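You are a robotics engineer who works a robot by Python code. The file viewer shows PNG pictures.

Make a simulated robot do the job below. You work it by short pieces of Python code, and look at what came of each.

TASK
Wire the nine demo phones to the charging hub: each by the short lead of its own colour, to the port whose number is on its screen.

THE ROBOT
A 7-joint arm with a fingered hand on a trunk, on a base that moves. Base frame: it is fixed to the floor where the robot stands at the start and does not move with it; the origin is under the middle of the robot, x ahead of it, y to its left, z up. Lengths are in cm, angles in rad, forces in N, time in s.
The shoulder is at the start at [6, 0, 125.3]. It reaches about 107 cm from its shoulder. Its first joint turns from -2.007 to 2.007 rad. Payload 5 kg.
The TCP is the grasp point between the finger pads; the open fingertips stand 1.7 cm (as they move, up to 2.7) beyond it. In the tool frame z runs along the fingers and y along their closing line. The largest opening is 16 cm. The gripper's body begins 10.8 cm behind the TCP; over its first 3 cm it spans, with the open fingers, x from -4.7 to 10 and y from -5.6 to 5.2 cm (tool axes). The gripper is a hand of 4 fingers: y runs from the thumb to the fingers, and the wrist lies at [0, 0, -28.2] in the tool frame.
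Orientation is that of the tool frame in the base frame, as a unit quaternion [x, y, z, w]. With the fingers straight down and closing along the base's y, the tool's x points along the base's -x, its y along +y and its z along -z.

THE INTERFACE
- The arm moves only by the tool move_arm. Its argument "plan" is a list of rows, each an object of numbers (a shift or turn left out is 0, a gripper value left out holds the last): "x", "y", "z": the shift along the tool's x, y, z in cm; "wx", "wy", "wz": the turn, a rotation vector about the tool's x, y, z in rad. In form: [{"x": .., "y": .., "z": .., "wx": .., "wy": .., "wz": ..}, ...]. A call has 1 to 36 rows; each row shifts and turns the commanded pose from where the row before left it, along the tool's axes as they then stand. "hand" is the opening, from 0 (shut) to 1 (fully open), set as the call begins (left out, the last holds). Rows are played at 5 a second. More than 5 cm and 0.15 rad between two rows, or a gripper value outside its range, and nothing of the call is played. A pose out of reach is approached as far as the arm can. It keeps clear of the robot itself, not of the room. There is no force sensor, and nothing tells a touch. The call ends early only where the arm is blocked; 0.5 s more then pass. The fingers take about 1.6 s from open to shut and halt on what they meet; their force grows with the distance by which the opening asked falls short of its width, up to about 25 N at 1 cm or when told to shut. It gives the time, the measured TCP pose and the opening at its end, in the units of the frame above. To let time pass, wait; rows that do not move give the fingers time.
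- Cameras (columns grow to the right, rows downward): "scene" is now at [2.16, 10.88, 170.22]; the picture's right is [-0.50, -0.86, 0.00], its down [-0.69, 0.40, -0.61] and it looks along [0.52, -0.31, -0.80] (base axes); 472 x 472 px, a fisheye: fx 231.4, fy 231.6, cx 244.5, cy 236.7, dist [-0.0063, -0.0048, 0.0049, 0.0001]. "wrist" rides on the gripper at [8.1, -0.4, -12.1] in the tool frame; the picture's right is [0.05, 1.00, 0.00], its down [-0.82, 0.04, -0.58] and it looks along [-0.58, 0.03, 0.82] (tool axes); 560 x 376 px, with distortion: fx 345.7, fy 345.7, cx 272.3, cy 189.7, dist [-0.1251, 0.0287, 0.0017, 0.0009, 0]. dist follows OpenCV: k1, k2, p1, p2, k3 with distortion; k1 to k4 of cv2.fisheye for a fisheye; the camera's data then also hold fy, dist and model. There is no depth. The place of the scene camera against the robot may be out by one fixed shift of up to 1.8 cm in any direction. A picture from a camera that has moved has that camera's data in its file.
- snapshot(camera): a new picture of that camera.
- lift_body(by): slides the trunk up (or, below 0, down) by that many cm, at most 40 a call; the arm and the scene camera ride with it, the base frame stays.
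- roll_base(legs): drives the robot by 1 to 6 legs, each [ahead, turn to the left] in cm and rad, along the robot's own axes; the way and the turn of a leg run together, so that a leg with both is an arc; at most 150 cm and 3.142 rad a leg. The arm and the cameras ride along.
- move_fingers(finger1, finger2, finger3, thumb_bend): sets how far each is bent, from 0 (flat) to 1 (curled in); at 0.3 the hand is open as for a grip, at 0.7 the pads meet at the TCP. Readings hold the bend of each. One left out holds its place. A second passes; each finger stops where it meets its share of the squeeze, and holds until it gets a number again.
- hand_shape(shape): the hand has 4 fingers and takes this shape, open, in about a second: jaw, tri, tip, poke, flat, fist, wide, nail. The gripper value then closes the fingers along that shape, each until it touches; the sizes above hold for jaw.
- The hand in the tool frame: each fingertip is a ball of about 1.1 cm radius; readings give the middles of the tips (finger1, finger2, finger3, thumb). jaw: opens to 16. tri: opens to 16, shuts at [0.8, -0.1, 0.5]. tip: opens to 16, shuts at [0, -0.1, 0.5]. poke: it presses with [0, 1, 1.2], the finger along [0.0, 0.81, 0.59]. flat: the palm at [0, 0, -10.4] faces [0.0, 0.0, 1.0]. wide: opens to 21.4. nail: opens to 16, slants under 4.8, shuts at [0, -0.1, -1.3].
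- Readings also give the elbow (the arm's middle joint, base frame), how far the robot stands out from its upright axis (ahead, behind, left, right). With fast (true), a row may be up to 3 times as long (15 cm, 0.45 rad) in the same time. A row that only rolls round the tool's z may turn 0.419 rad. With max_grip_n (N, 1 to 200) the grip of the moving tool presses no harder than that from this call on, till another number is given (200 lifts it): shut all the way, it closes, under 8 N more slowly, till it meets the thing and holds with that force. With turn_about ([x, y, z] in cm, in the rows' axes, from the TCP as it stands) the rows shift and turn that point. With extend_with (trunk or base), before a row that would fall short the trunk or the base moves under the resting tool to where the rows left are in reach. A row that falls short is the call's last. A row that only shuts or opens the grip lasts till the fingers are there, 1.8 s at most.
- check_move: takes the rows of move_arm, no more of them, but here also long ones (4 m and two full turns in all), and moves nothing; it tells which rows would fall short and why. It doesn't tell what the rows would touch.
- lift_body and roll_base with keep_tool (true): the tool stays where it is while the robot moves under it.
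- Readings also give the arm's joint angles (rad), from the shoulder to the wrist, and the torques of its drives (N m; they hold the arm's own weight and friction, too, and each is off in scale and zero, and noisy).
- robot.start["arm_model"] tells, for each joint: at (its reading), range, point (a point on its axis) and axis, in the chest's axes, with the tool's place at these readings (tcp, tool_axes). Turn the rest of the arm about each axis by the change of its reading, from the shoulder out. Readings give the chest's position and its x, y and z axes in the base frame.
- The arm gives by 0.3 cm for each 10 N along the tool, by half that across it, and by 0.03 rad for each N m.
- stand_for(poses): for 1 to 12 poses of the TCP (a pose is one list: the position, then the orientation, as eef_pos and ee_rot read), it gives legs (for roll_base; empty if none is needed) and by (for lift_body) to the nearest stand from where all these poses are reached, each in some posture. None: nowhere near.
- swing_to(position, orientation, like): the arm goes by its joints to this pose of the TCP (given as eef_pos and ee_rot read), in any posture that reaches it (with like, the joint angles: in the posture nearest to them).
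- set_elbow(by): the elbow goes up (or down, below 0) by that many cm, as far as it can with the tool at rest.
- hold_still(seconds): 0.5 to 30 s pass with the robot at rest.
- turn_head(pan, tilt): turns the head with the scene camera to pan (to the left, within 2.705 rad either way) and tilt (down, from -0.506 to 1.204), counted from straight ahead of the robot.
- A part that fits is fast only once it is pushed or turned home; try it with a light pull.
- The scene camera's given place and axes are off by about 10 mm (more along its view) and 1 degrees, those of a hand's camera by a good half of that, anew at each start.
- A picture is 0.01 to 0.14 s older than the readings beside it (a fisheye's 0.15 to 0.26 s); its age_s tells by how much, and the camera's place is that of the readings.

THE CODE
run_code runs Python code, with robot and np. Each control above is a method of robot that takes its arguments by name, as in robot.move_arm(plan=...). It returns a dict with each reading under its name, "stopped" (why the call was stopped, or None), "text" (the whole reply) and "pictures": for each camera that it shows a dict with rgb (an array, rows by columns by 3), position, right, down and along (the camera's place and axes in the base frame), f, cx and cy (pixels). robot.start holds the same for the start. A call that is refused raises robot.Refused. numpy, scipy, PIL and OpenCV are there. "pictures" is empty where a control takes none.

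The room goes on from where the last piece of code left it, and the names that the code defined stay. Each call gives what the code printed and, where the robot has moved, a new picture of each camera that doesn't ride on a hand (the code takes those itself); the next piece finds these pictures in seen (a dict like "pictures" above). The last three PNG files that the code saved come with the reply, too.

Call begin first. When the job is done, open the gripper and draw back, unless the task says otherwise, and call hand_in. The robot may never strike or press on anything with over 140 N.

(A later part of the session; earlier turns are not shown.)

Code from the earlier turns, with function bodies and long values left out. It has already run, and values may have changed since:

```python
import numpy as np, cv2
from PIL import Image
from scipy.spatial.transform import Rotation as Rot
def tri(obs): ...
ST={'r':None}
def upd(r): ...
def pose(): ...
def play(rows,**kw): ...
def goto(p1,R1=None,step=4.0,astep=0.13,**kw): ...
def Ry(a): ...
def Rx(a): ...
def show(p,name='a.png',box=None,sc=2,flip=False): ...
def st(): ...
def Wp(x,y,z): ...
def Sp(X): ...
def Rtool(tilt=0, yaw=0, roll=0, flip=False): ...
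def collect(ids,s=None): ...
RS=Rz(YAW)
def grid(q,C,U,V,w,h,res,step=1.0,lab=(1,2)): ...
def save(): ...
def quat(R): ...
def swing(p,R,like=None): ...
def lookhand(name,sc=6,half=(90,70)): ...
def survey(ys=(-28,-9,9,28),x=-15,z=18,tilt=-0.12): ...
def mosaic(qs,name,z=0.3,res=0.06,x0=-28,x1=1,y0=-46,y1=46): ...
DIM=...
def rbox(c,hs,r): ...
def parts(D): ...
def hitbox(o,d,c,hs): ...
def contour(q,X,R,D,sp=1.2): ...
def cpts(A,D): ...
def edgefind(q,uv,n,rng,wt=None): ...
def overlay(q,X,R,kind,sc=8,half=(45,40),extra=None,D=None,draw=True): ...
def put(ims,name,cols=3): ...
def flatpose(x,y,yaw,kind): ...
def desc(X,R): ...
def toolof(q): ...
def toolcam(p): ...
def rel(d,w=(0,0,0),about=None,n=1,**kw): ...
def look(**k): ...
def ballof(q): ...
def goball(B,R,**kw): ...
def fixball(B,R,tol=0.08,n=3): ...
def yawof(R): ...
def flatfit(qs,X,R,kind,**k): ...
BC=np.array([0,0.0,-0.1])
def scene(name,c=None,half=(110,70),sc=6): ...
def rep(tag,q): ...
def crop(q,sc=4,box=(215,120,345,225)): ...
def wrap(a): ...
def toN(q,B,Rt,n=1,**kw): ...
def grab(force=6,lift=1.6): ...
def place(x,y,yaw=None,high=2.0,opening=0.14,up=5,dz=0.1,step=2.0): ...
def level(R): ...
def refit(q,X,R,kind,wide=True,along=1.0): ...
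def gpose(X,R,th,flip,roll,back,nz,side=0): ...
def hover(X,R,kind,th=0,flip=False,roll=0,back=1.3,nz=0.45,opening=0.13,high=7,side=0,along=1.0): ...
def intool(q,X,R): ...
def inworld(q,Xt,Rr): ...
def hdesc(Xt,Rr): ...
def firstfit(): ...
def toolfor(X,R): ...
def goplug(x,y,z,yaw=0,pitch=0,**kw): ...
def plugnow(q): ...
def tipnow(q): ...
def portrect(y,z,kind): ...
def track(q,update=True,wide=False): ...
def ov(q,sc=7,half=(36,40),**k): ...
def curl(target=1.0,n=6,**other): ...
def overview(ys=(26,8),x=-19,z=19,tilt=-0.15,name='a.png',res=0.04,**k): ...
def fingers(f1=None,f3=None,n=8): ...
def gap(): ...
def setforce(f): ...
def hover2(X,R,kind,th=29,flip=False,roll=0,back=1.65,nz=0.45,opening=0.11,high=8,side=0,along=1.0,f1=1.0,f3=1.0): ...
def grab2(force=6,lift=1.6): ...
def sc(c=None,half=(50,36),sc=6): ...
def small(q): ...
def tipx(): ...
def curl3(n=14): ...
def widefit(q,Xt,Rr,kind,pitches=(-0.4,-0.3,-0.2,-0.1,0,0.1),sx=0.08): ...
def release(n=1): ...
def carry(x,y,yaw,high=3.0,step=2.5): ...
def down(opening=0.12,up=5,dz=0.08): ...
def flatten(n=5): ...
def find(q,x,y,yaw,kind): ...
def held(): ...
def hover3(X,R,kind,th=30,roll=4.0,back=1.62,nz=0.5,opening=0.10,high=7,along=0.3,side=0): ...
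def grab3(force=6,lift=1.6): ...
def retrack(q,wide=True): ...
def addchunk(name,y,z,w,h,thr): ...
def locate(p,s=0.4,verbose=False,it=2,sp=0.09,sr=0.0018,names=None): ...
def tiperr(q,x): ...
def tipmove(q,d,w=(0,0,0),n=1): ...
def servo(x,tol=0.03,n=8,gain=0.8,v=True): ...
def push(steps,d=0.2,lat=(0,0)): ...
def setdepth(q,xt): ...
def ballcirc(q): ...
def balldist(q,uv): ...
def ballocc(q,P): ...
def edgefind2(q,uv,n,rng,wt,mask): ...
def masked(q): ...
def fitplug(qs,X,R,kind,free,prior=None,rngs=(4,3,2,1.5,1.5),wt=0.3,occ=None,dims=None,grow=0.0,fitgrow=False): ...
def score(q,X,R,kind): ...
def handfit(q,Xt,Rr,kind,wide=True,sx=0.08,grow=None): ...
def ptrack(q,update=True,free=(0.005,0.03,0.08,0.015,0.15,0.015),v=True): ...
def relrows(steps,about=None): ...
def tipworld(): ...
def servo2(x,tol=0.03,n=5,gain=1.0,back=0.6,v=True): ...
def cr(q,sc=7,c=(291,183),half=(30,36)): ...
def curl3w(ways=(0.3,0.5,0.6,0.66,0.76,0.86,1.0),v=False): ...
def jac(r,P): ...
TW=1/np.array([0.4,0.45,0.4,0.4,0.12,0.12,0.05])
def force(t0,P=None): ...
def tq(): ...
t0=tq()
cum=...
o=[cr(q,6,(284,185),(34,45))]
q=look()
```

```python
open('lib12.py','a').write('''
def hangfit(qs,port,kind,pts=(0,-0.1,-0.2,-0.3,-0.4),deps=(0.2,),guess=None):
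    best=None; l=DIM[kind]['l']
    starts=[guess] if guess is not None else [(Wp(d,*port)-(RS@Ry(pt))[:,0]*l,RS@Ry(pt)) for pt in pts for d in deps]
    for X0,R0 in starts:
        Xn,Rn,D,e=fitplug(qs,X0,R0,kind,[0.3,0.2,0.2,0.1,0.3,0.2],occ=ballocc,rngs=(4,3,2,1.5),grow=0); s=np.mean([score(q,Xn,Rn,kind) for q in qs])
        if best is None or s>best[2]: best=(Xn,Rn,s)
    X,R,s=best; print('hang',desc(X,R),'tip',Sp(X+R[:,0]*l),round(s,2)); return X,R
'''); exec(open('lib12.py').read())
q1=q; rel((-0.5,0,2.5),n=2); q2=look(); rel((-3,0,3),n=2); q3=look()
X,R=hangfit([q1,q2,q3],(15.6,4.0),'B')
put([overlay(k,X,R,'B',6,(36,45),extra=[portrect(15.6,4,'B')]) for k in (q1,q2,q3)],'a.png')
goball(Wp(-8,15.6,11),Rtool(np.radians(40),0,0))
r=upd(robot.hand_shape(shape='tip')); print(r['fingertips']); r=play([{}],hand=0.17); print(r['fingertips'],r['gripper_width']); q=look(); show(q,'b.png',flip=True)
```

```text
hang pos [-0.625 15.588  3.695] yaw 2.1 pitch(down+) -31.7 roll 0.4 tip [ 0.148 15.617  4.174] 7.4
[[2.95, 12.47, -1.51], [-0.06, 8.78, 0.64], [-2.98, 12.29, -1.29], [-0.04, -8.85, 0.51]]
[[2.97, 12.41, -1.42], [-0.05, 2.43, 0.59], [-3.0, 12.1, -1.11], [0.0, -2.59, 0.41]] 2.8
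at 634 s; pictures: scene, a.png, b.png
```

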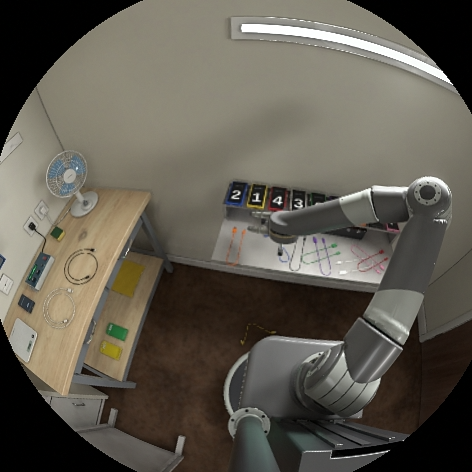

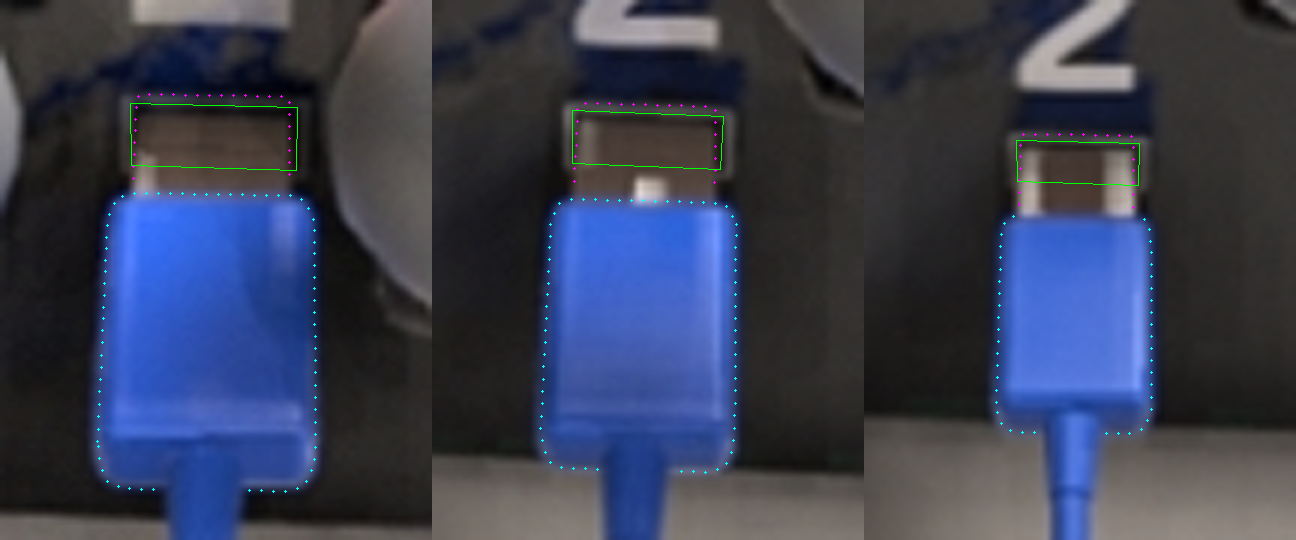

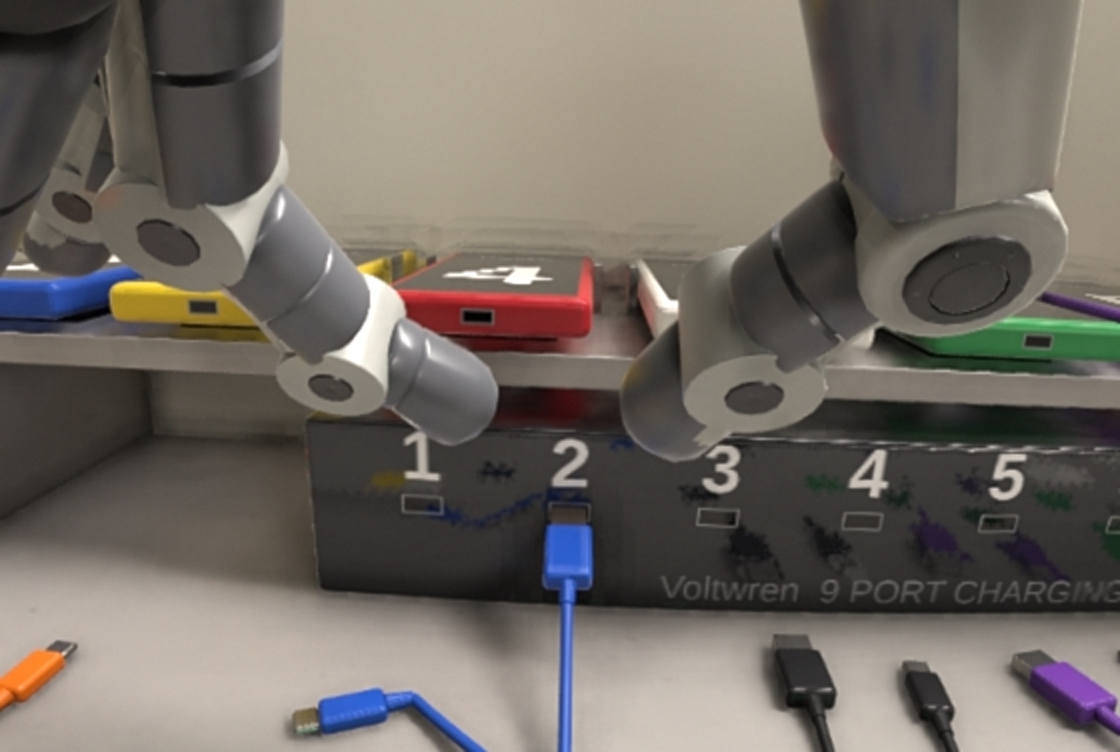

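```python
open('lib12.py','a').write('''
BT=np.array([0,0.0,0.5])
def ballT(q):
    t,R=toolof(q); return t+R@BT,R
def goT(B,R,**kw): return goto(B-R@BT,R,**kw)
def toT(q,B,Rt,n=1,**kw):
    b,Rc=ballT(q); w=RS.T@Rot.from_matrix(Rt@Rc.T).as_rotvec()
    return rel((B-b)@RS,w,about=pose()[0]+pose()[1]@BT,n=n,**kw)
'''); exec(open('lib12.py').read())
upd(robot.set_elbow(by=-8))
Rt=Rtool(np.radians(42),0,0); B=X-R[:,0]*1.55
goT(B-Rt[:,2]*4,Rt); q=look(); X,R=hangfit([q],(15.6,4.0),'B',guess=(X,R)); o=[overlay(q,X,R,'B',6,(45,45))]
B=X-R[:,0]*1.55; print(Sp(B))
toT(q,B-Rt[:,2]*1.0,Rt,n=3); q=look(); toT(q,B,Rt,n=2); q=look(); print(Sp(ballT(q)[0]),q['nlm']); o.append(overlay(q,X,R,'B',6,(45,45)))
put(o,'a.png'); show(q,'b.png',flip=True); st()
```

```text
hang pos [-0.607 15.597  3.652] yaw 2.8 pitch(down+) -24.6 roll -0.1 tip [ 0.22  15.638  4.03 ] 7.63
[-2.015 15.527  3.007]
[-1.983 15.473  3.061] 9
{'clock': 637.8, 'eef_pos': [80.95, -2.46, 88.48], 'gripper_width': 2.79, 'bend': [0.02, 0.63, 0.03, 0.63], 'joint angles': [0.604, 1.421, 1.066, 1.976, -2.822, 1.244, -0.106], 'elbow': [47.52, -31.29, 129.13]}
at 638 s; pictures: scene, a.png, b.png
```

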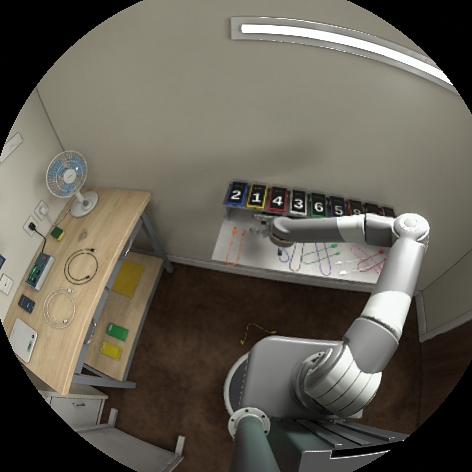

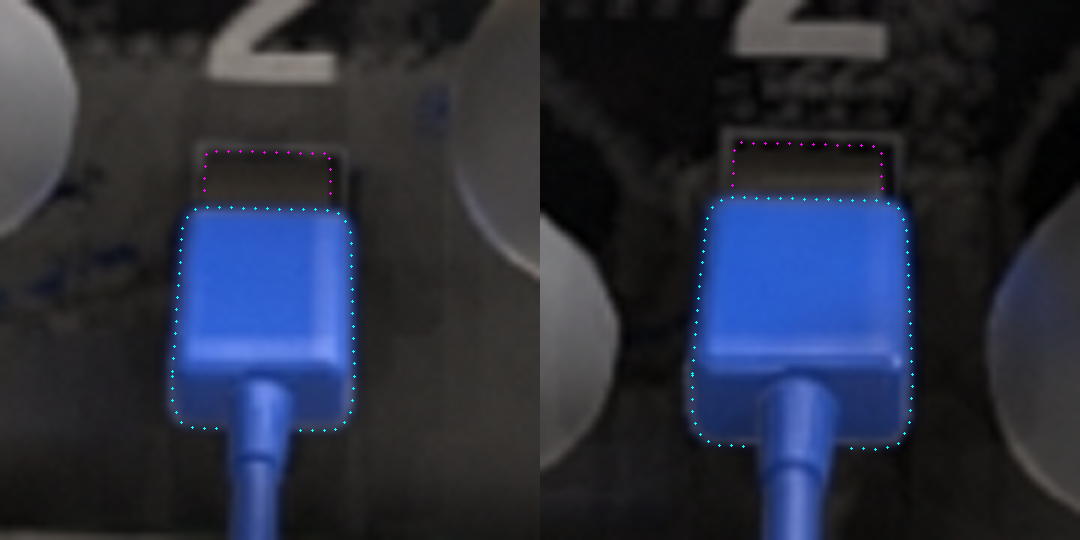

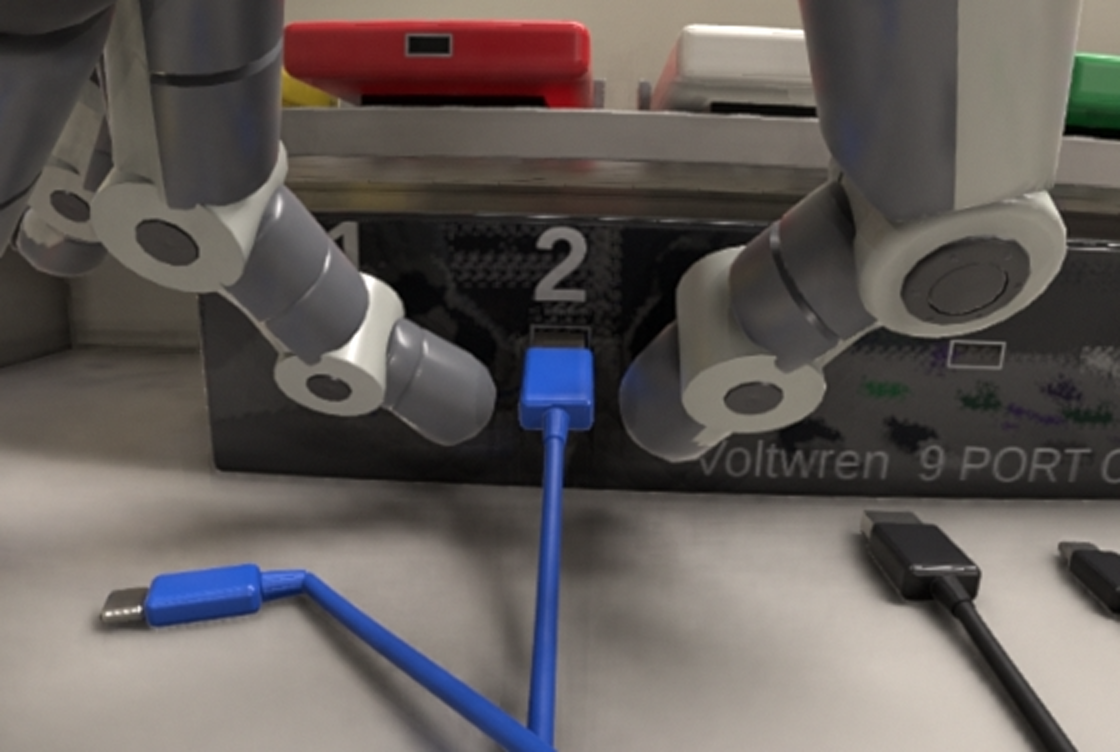

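```python
upd(robot.set_elbow(by=6)); q=look(); print(Sp(ballT(q)[0]),ST['r']['joint angles'])
d=(B-ballT(q)[0])@RS
if abs(d).max()>0.12: toT(q,B,Rt); q=look(); print(Sp(ballT(q)[0]))
t0=tq()
play([{}],hand=0.0,max_grip_n=4); q=look(); print('shut',Sp(ballT(q)[0]),ST['r']['gripper_width'],ST['r']['fingertips'],force(t0).round(1)); o=[cr(q,6,(281,180),(36,45))]
b=Sp(ballT(q)[0]); z=(0,0,0)
play(relrows([((-0.1,0,0.33),z),((-0.05,0,0.33),z),((0,15.6-b[1],4.0-b[2]-0.66),z)])); q=look(); print('level',Sp(ballT(q)[0]),ST['r']['gripper_width'],ST['r']['fingertips'],force(t0).round(1)); o.append(cr(q,6,(281,180),(36,45)))
X2,R2=hangfit([q],(15.6,4.0),'B',pts=(0.1,0,-0.1,-0.2,-0.3)); o.append(overlay(q,X2,R2,'B',6,(36,45),extra=[portrect(15.6,4,'B')]))
put(o,'a.png'); show(q,'b.png',flip=True)
```

```text
[-1.995 15.471  3.003] [0.506, 1.269, 0.932, 1.979, -2.749, 1.112, 0.099]
shut [-2.006 15.52   2.987] 1.22 [[3.02, 11.46, -0.55], [-0.02, 1.66, 0.68], [-3.02, 11.45, -0.57], [0.0, -1.82, 0.49]] [-0.6 -0.5  1.6]
level [-2.201 15.552  4.027] 1.21 [[3.0, 10.78, -0.24], [-0.02, 1.66, 0.68], [-3.06, 11.17, -0.37], [0.0, -1.82, 0.49]] [ 1.4 -0.2  0.5]
hang pos [-0.518 15.682  3.983] yaw -0.1 pitch(down+) 1.0 roll -0.3 tip [ 0.392 15.681  3.967] 6.59
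at 642 s; pictures: scene, a.png, b.png
```

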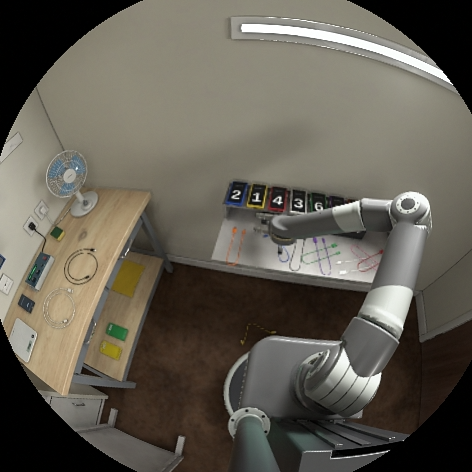

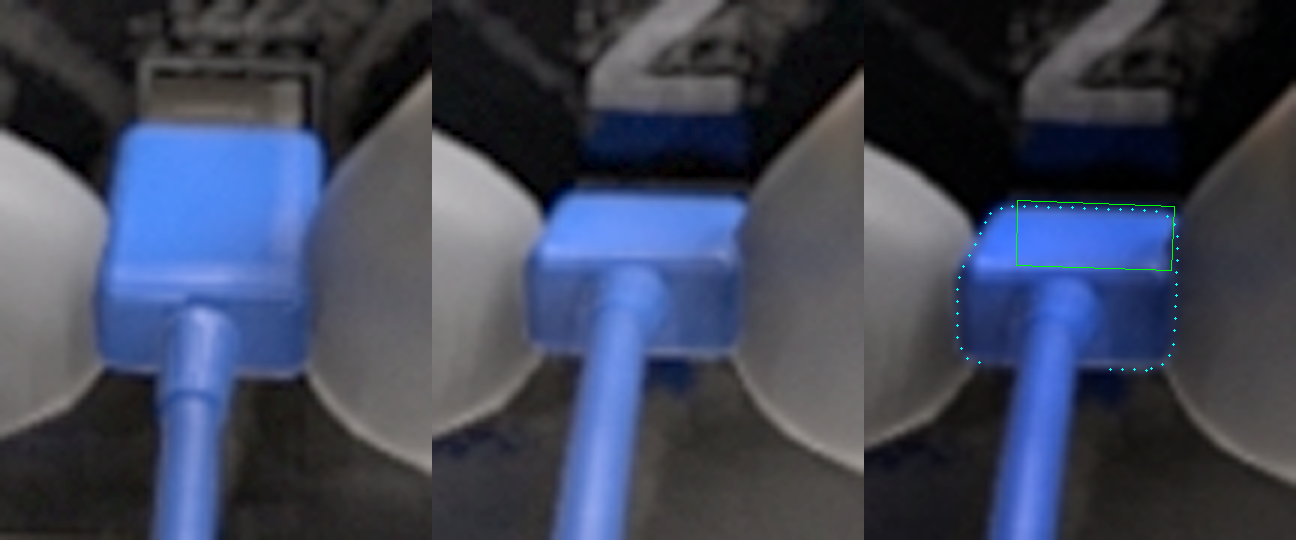

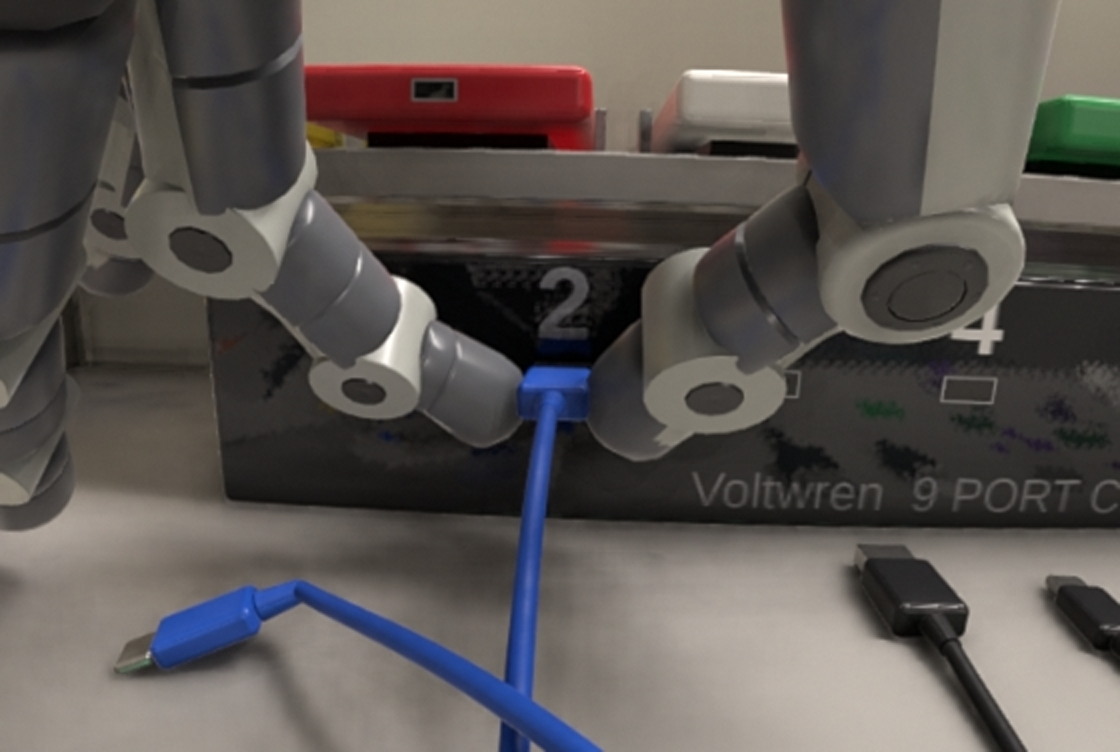

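```python
setforce(20); print(ST['r']['gripper_width'],ST['r']['fingertips']); flatten(4); q=look(); print(Sp(ballT(q)[0]),ST['r']['fingertips'],force(t0).round(1))
o=[cr(q,6,(281,185),(30,36))]
for i in range(5):
    rel((0.2,0,0)); q=look(); F=force(t0); print('push',i,'lm',q['nlm'],Sp(ballT(q)[0]),'F',F.round(1),ST['r']['fingertips'][1:]); o.append(cr(q,6,(281,185),(30,36)))
    if F[0]>14: break
put(o,'a.png'); show(q,'b.png',flip=True)
```

```text
1.19 [[2.99, 10.49, 0.03], [-0.02, 1.56, 0.59], [-3.03, 10.9, -0.27], [-0.01, -1.71, 0.28]]
[-2.166 15.557  4.002] [[2.97, 12.61, -1.66], [-0.02, 1.56, 0.59], [-3.01, 11.92, -1.08], [-0.01, -1.71, 0.28]] [ 0.1 -0.7  1.3]
push 0 lm 11 [-2.088 15.567  4.027] F [3.5 0.2 0.4] [[-0.02, 1.56, 0.59], [-3.01, 11.92, -1.08], [-0.01, -1.71, 0.28]]
push 1 lm 11 [-1.964 15.565  4.08 ] F [ 5.3 -0.4  2.1] [[-0.02, 1.56, 0.59], [-3.01, 11.92, -1.08], [-0.01, -1.71, 0.28]]
push 2 lm 11 [-1.915 15.566  4.055] F [8.  0.1 0.7] [[-0.02, 1.56, 0.59], [-3.01, 11.92, -1.08], [-0.01, -1.71, 0.28]]
push 3 lm 11 [-1.815 15.58   4.078] F [10.3  0.5  1. ] [[-0.02, 1.56, 0.59], [-3.01, 11.92, -1.08], [-0.01, -1.71, 0.28]]
push 4 lm 10 [-1.735 15.597  4.061] F [12.4  1.3  1.4] [[-0.02, 1.56, 0.59], [-3.01, 11.92, -1.08], [-0.01, -1.71, 0.28]]
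at 649 s; pictures: scene, a.png, b.png
```

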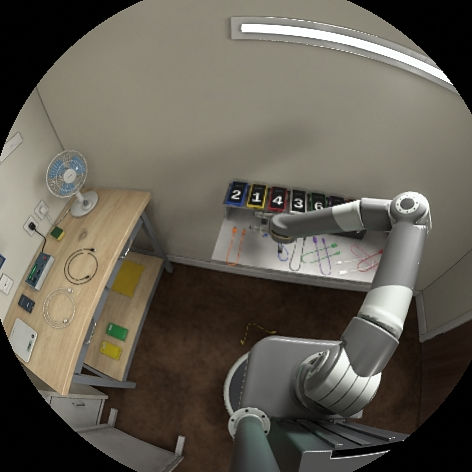

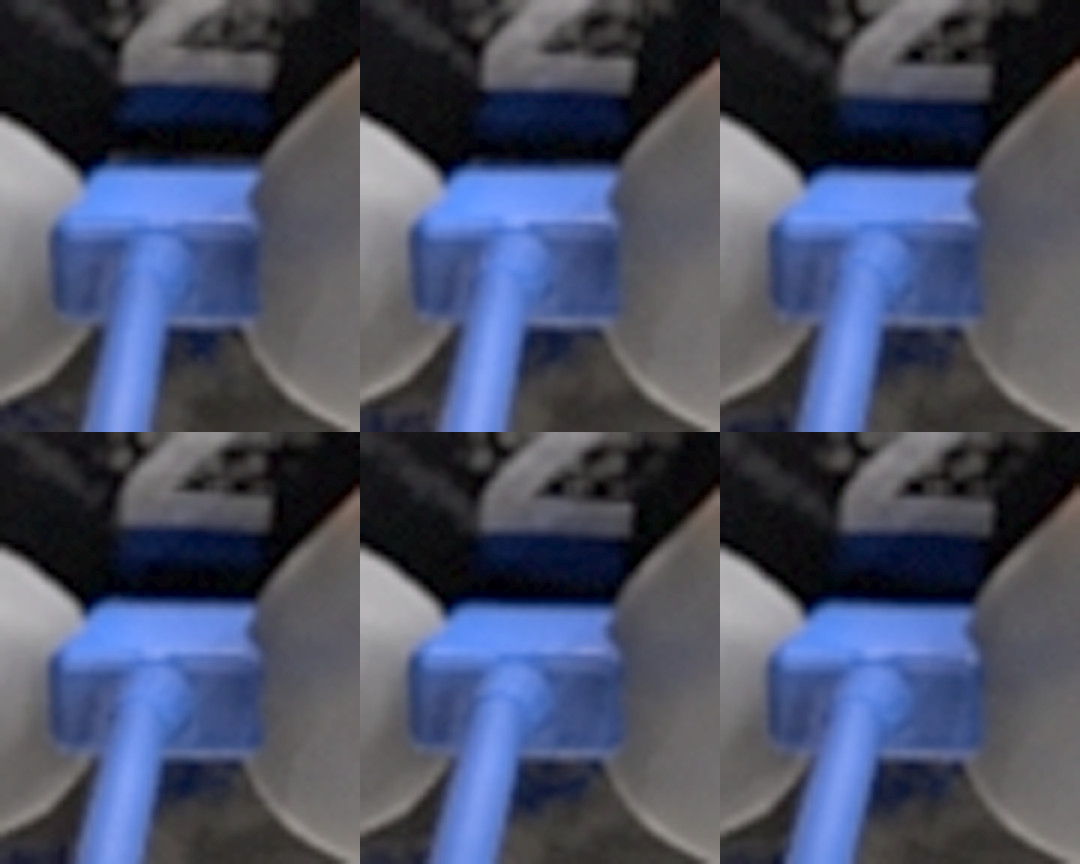

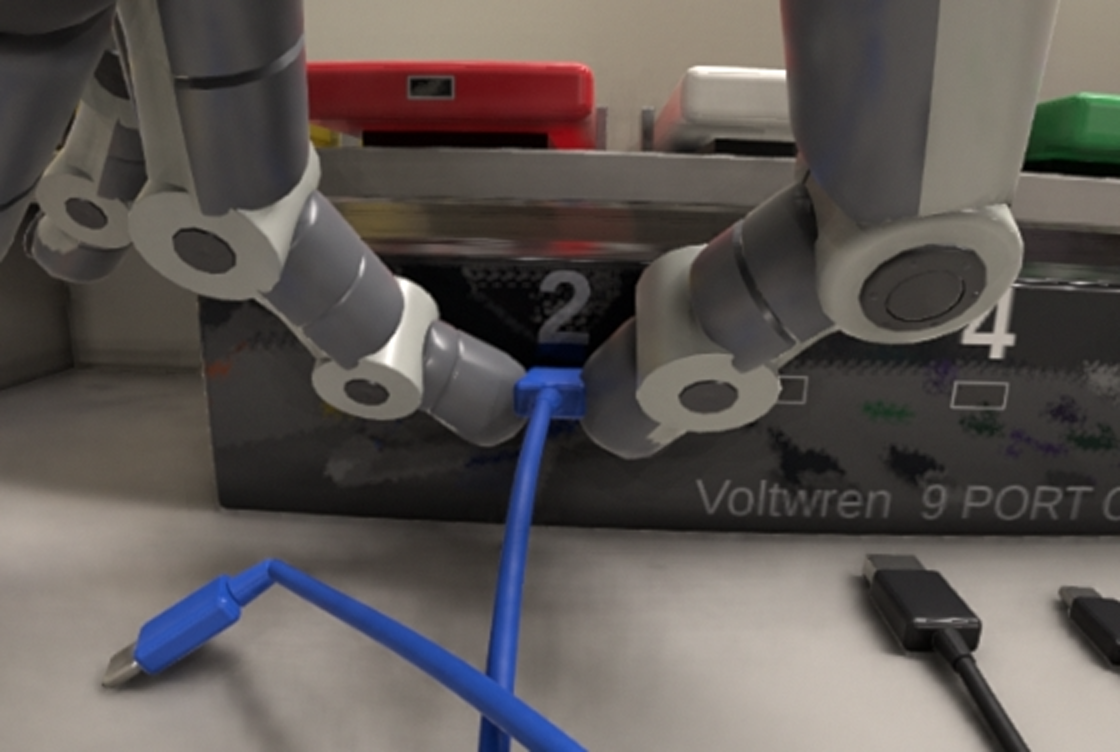

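```python
o=[]
for i in range(4):
    rel((0.2,0,0)); q=look(); F=force(t0); print('push',i,'lm',q['nlm'],Sp(ballT(q)[0]),'F',F.round(1),ST['r']['fingertips'][1:]); o.append(cr(q,6,(281,185),(30,36)))
    if F[0]>21: break
put(o,'a.png',cols=4); show(q,'b.png',flip=True)
```

```text
push 0 lm 12 [-1.635 15.608  4.002] F [15.3  2.2  1.3] [[-0.02, 1.56, 0.59], [-3.01, 11.92, -1.08], [-0.01, -1.71, 0.28]]
push 1 lm 12 [-1.575 15.595  4.017] F [18.7  1.8  0.7] [[-0.02, 1.56, 0.59], [-3.01, 11.92, -1.08], [-0.01, -1.71, 0.28]]
push 2 lm 11 [-1.344 15.576  4.014] F [17.4  1.6  1.3] [[-0.02, 1.56, 0.59], [-3.05, 11.91, -0.87], [-0.01, -1.71, 0.28]]
push 3 lm 11 [-1.29  15.637  3.988] F [23.  -0.   1.2] [[0.04, 1.5, 0.6], [-2.98, 12.05, -1.12], [-0.01, -1.71, 0.28]]
at 651 s; pictures: scene, a.png, b.png
```

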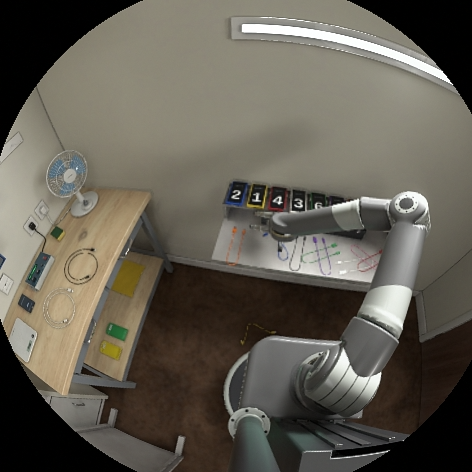

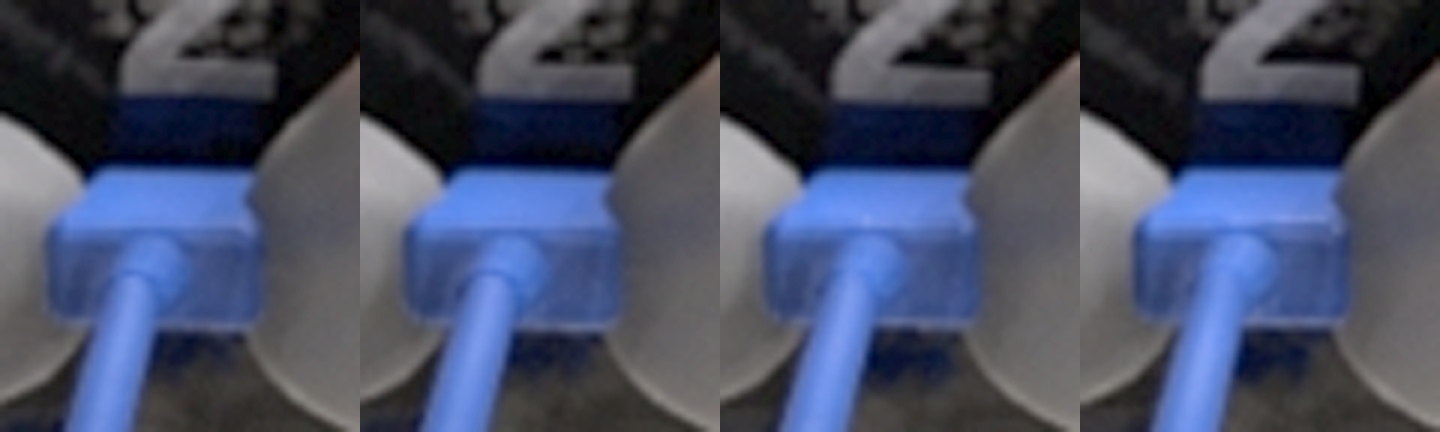

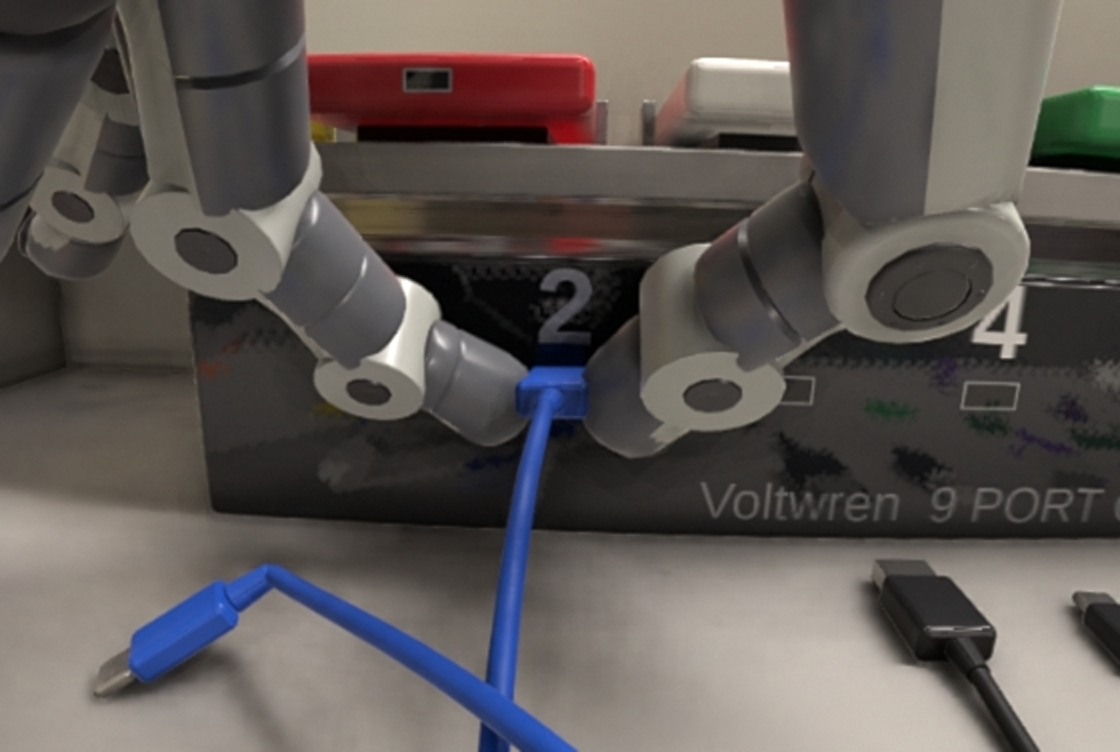

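```python
for d in (-0.6,-0.4,-0.3,-0.2):
    rel((d,0,0)); q=look(); F=force(t0); print(d,'lm',q['nlm'],Sp(ballT(q)[0]),'F',F.round(1))
    if F[0]<-3: break
rel((0.15,0,0)); play([{}],hand=0.17,max_grip_n=200); q1=look()
rel(-4*(pose()[1][:,2]@RS),n=2); goT(Wp(-4,15.6,9),Rtool(np.radians(15),0,0)); q2=look()
X,R=hangfit([q1,q2],(15.6,4.0),'B',pts=(0,-0.05),deps=(0.6,0.9))
put([overlay(k,X,R,'B',7,(36,45),extra=[portrect(15.6,4,'B')],draw=dr) for k,dr in ((q1,1),(q2,1),(q2,0))],'a.png'); show(q2,'b.png',flip=True)
```

```text
-0.6 lm 12 [-1.362 15.698  4.04 ] F [ 8.4 -1.5  3.5]
-0.4 lm 11 [-1.413 15.701  4.08 ] F [ 1.4 -0.7  1.7]
-0.3 lm 11 [-1.482 15.659  4.113] F [-5.  -3.4  4. ]
hang pos [-0.109 15.555  4.046] yaw 1.5 pitch(down+) 3.3 roll 0.7 tip [ 0.799 15.579  3.994] 7.66
at 657 s; pictures: scene, a.png, b.png
```

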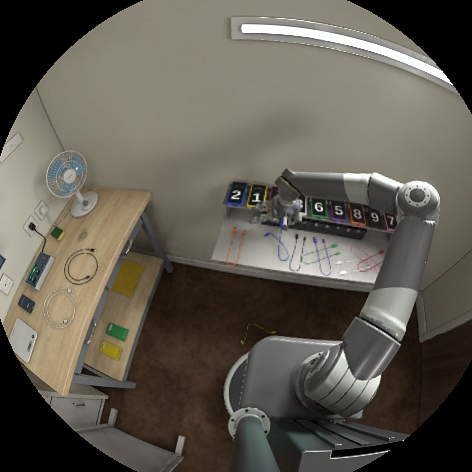

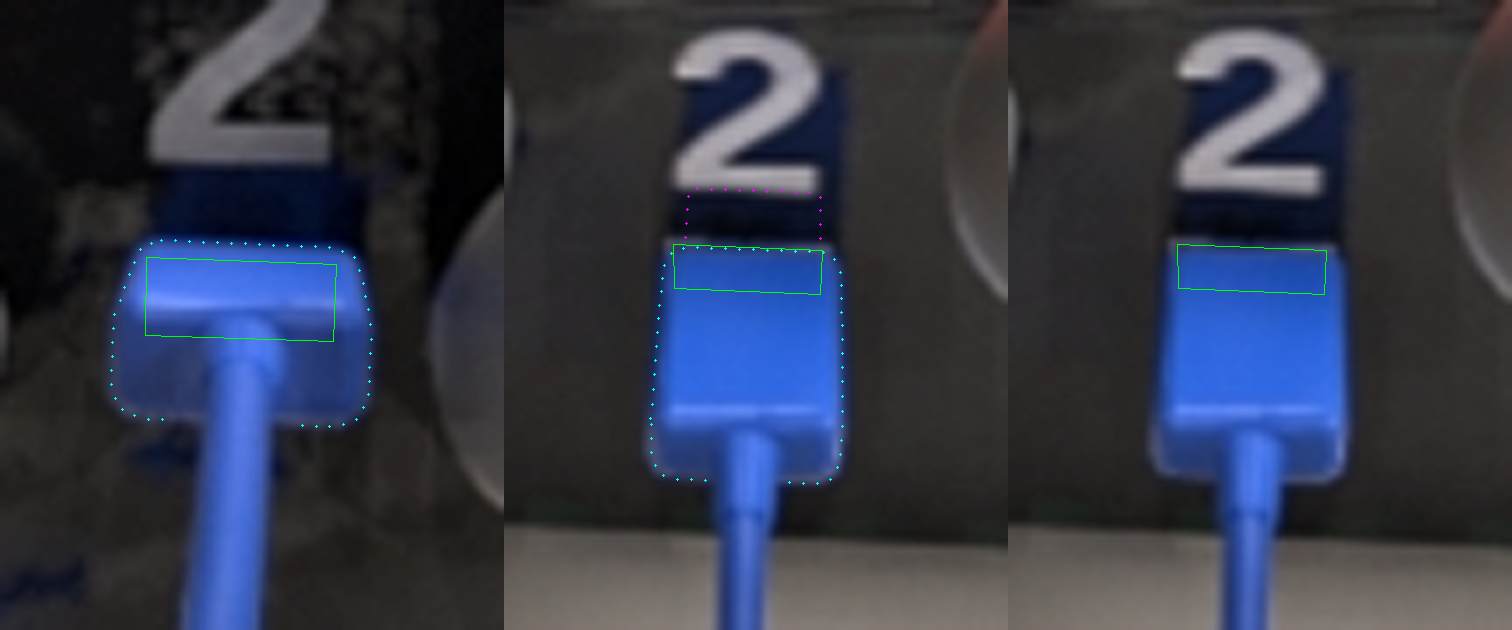

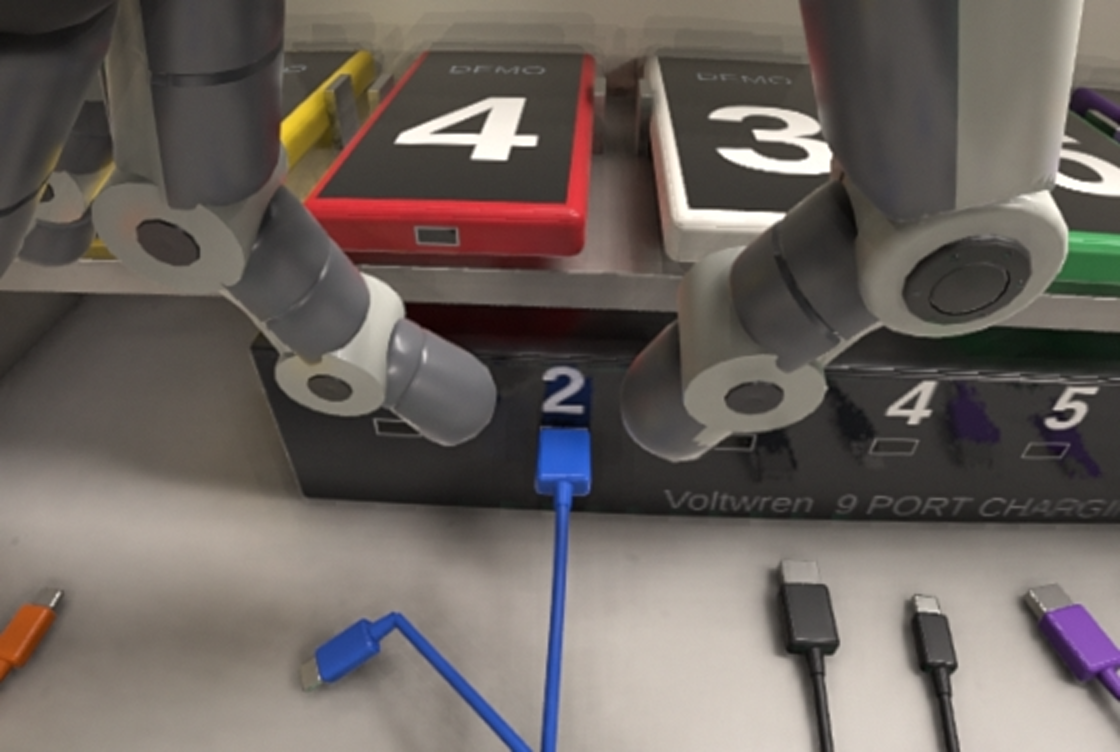

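```python
goT(Wp(-12,15.6,18),Rtool(0,0,0)); upd(robot.set_elbow(by=-6))
qs=overview(ys=(30,14,-2,-18,-32),name='a.png',res=0.05); st()
```

```text
goto err [ 0.25 -0.23  0.45] 0.005
{'clock': 670.8, 'eef_pos': [58.28, -47.45, 103.96], 'gripper_width': 1.98, 'bend': [0.01, 0.71, 0.03, 0.55], 'joint angles': [1.346, 1.138, 1.276, 1.564, -1.651, 1.758, -2.004], 'elbow': [24.34, -43.72, 140.46]}
at 671 s; pictures: scene, a.png
```

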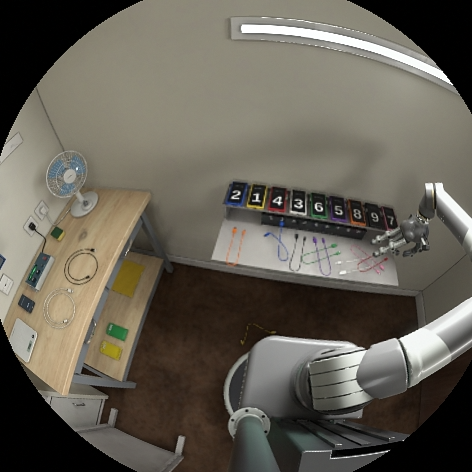

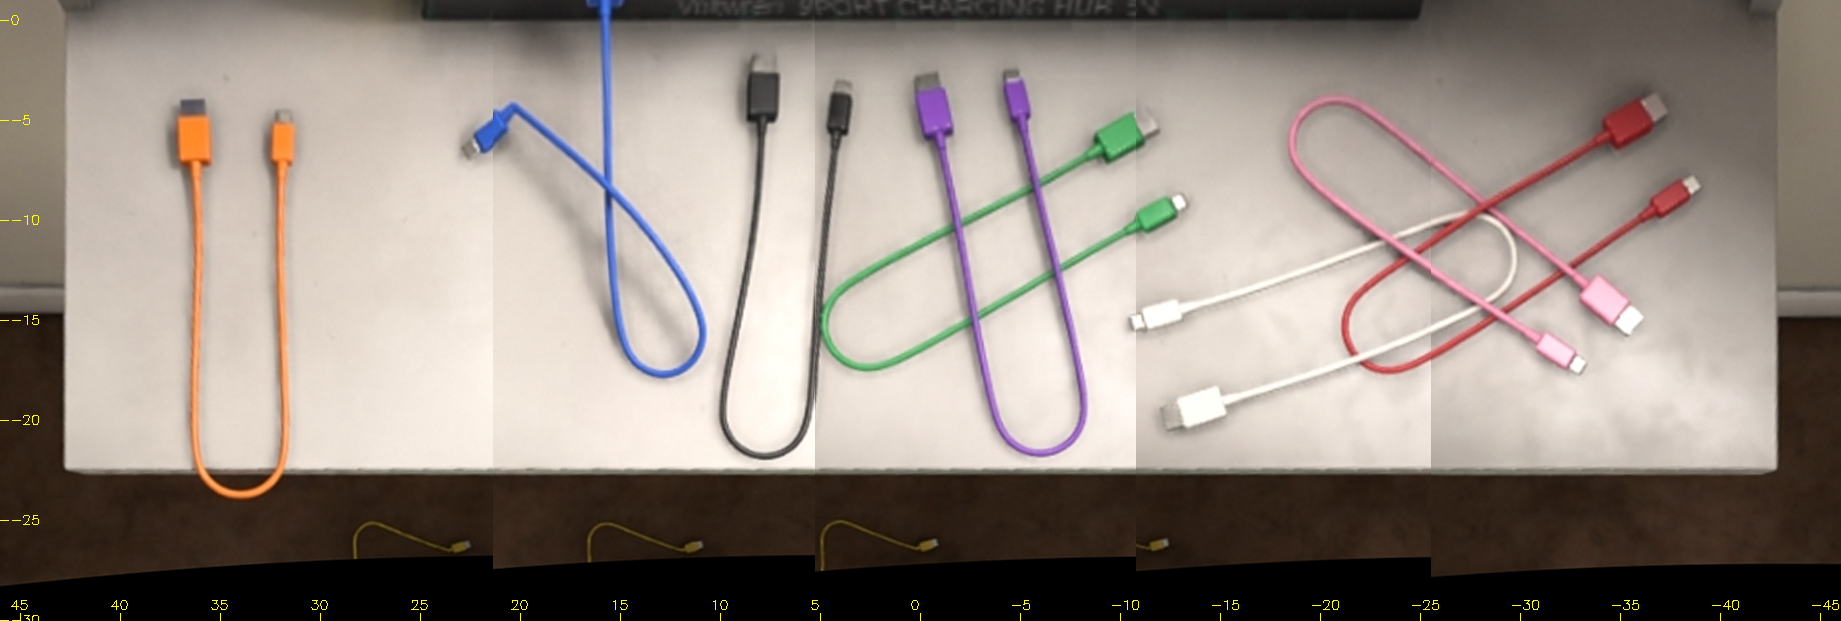

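```python
goT(Wp(-14,-5,18),Rtool(0,0,0)); goT(Wp(-12,22,14),Rtool(np.radians(10),0,0)); upd(robot.hand_shape(shape='tip')); play([{}],hand=0.2)
goT(Wp(-8,24,9),Rtool(np.radians(15),0,0)); qa=look()
goT(Wp(-8,17,9),Rtool(np.radians(15),0,0)); qb=look()
def gridshow(q,name,sc=2,box=None):
    """flipped picture with true pixel coordinates on the rim"""
    im=q['rgb']; b=box or (0,0,560,376); im=cv2.resize(im[b[1]:b[3],b[0]:b[2]],None,fx=sc,fy=sc,interpolation=cv2.INTER_CUBIC)[::-1,::-1].copy()
    stp=20 if sc>=3 else 50
    for u in range(-(-b[0]//stp)*stp,b[2],stp):
        i=int(round((b[2]-u-0.5)*sc)); cv2.line(im,(i,0),(i,8),(255,255,0),1); cv2.putText(im,str(u),(i-12,20),0,0.4,(255,255,0),1)
    for v in range(-(-b[1]//stp)*stp,b[3],stp):
        i=int(round((b[3]-v-0.5)*sc)); cv2.line(im,(0,i),(8,i),(255,255,0),1); cv2.putText(im,str(v),(10,i+4),0,0.4,(255,255,0),1)
    Image.fromarray(im).save(name)
def px(u,v,sc=2): return (560-0.5-u/sc,376-0.5-v/sc)
show(qa,'a.png',flip=True); show(qb,'b.png',flip=True); st()
```

```text
{'clock': 680.3, 'eef_pos': [75.26, -0.19, 94.38], 'gripper_width': 3.19, 'bend': [0.03, 0.62, 0.02, 0.62], 'joint angles': [0.613, 1.335, 1.299, 1.862, -2.073, 1.382, -0.658], 'elbow': [47.12, -31.28, 133.33]}
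at 680 s; pictures: scene, a.png, b.png
```

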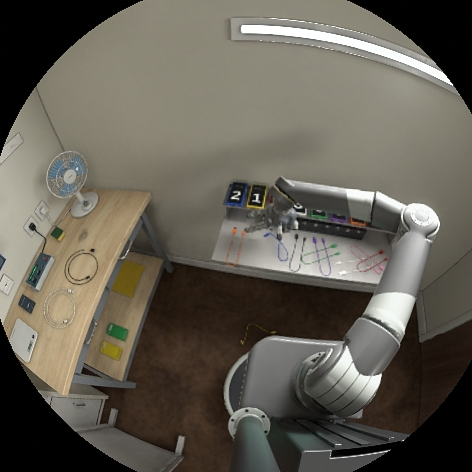

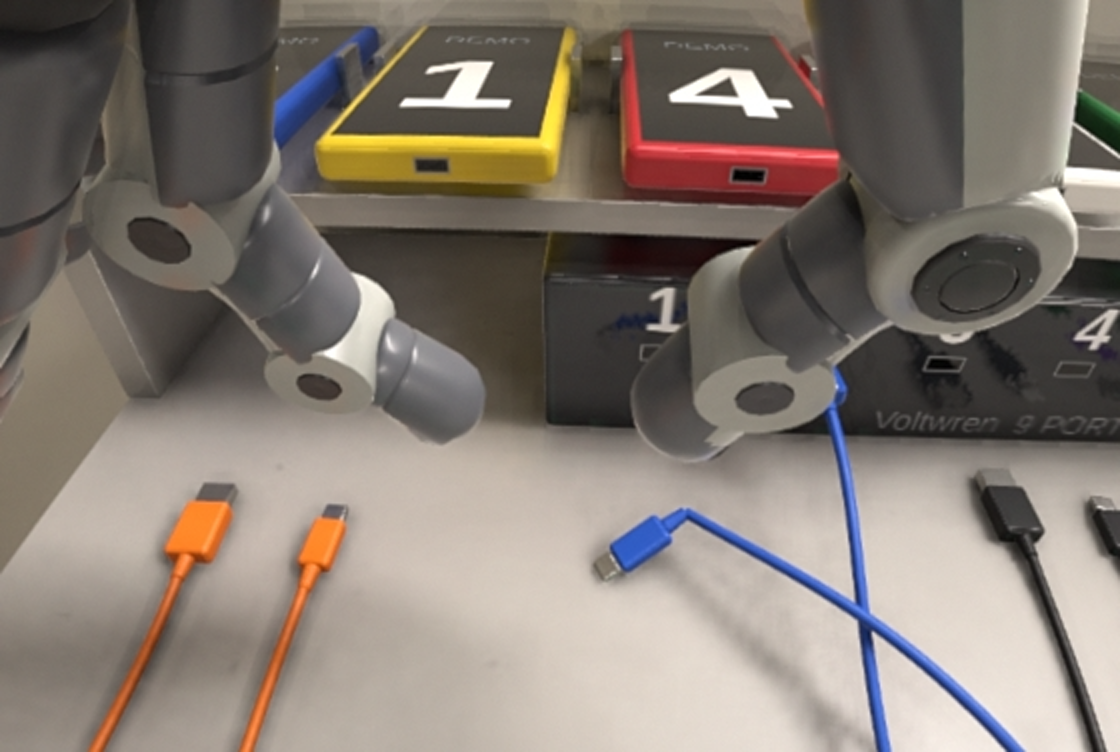

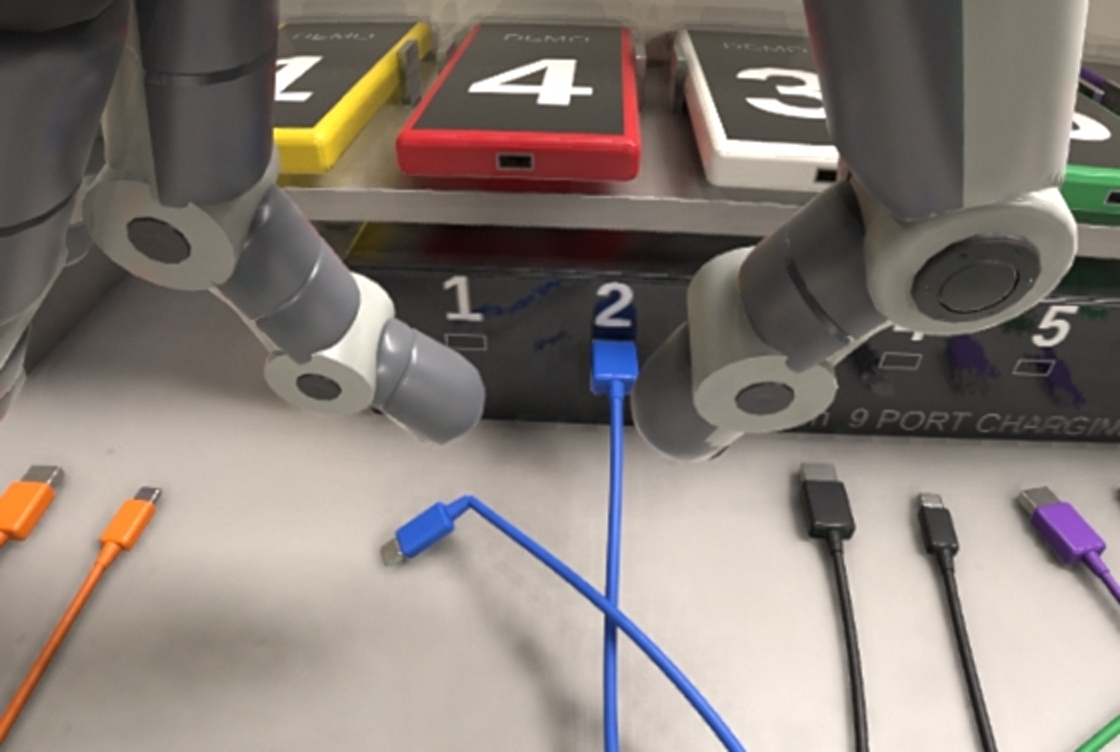

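```python
def tri2(qa,a,qb,b):
    X,e=tri([(qa,px(*a)),(qb,px(*b))]); return Sp(X),e
print('joint',tri2(qa,(686,513),qb,(469,500)))
print('nose',tri2(qa,(600,573),qb,(388,558)))
print('cross',tri2(qa,(862,616),qb,(612,611)))
```

```text
joint (array([-5.262, 20.016,  1.694]), [array([-0. ,  0.2]), array([ 0. , -0.2])])
nose (array([-6.411, 22.675, -0.132]), [array([-0. ,  0.2]), array([ 0. , -0.2])])
cross (array([-9.261, 15.459,  2.268]), [array([-0. , -0.9]), array([-0. ,  0.9])])
at 680 s; pictures: none, as the robot has not moved
```

```python
Rt=Rtool(np.radians(12),np.radians(28),np.radians(-3)); B=Wp(-6.4,18.75,1.95)
goT(B+[0,0,5],Rt,hand=0.1); q=look(); toT(q,B+[0,0,1.5],Rt,n=2); q=look(); o=[crop(q,3,(180,100,400,280))]; t0=tq()
toT(q,B,Rt,n=2); q=look(); print(Sp(ballT(q)[0]),force(t0).round(1)); o.append(crop(q,3,(180,100,400,280)))
put(o,'a.png'); show(q,'b.png',flip=True)
```

```text
[-6.455 18.73   1.989] [-0.8 -0.5  1.7]
at 684 s; pictures: scene, a.png, b.png
```

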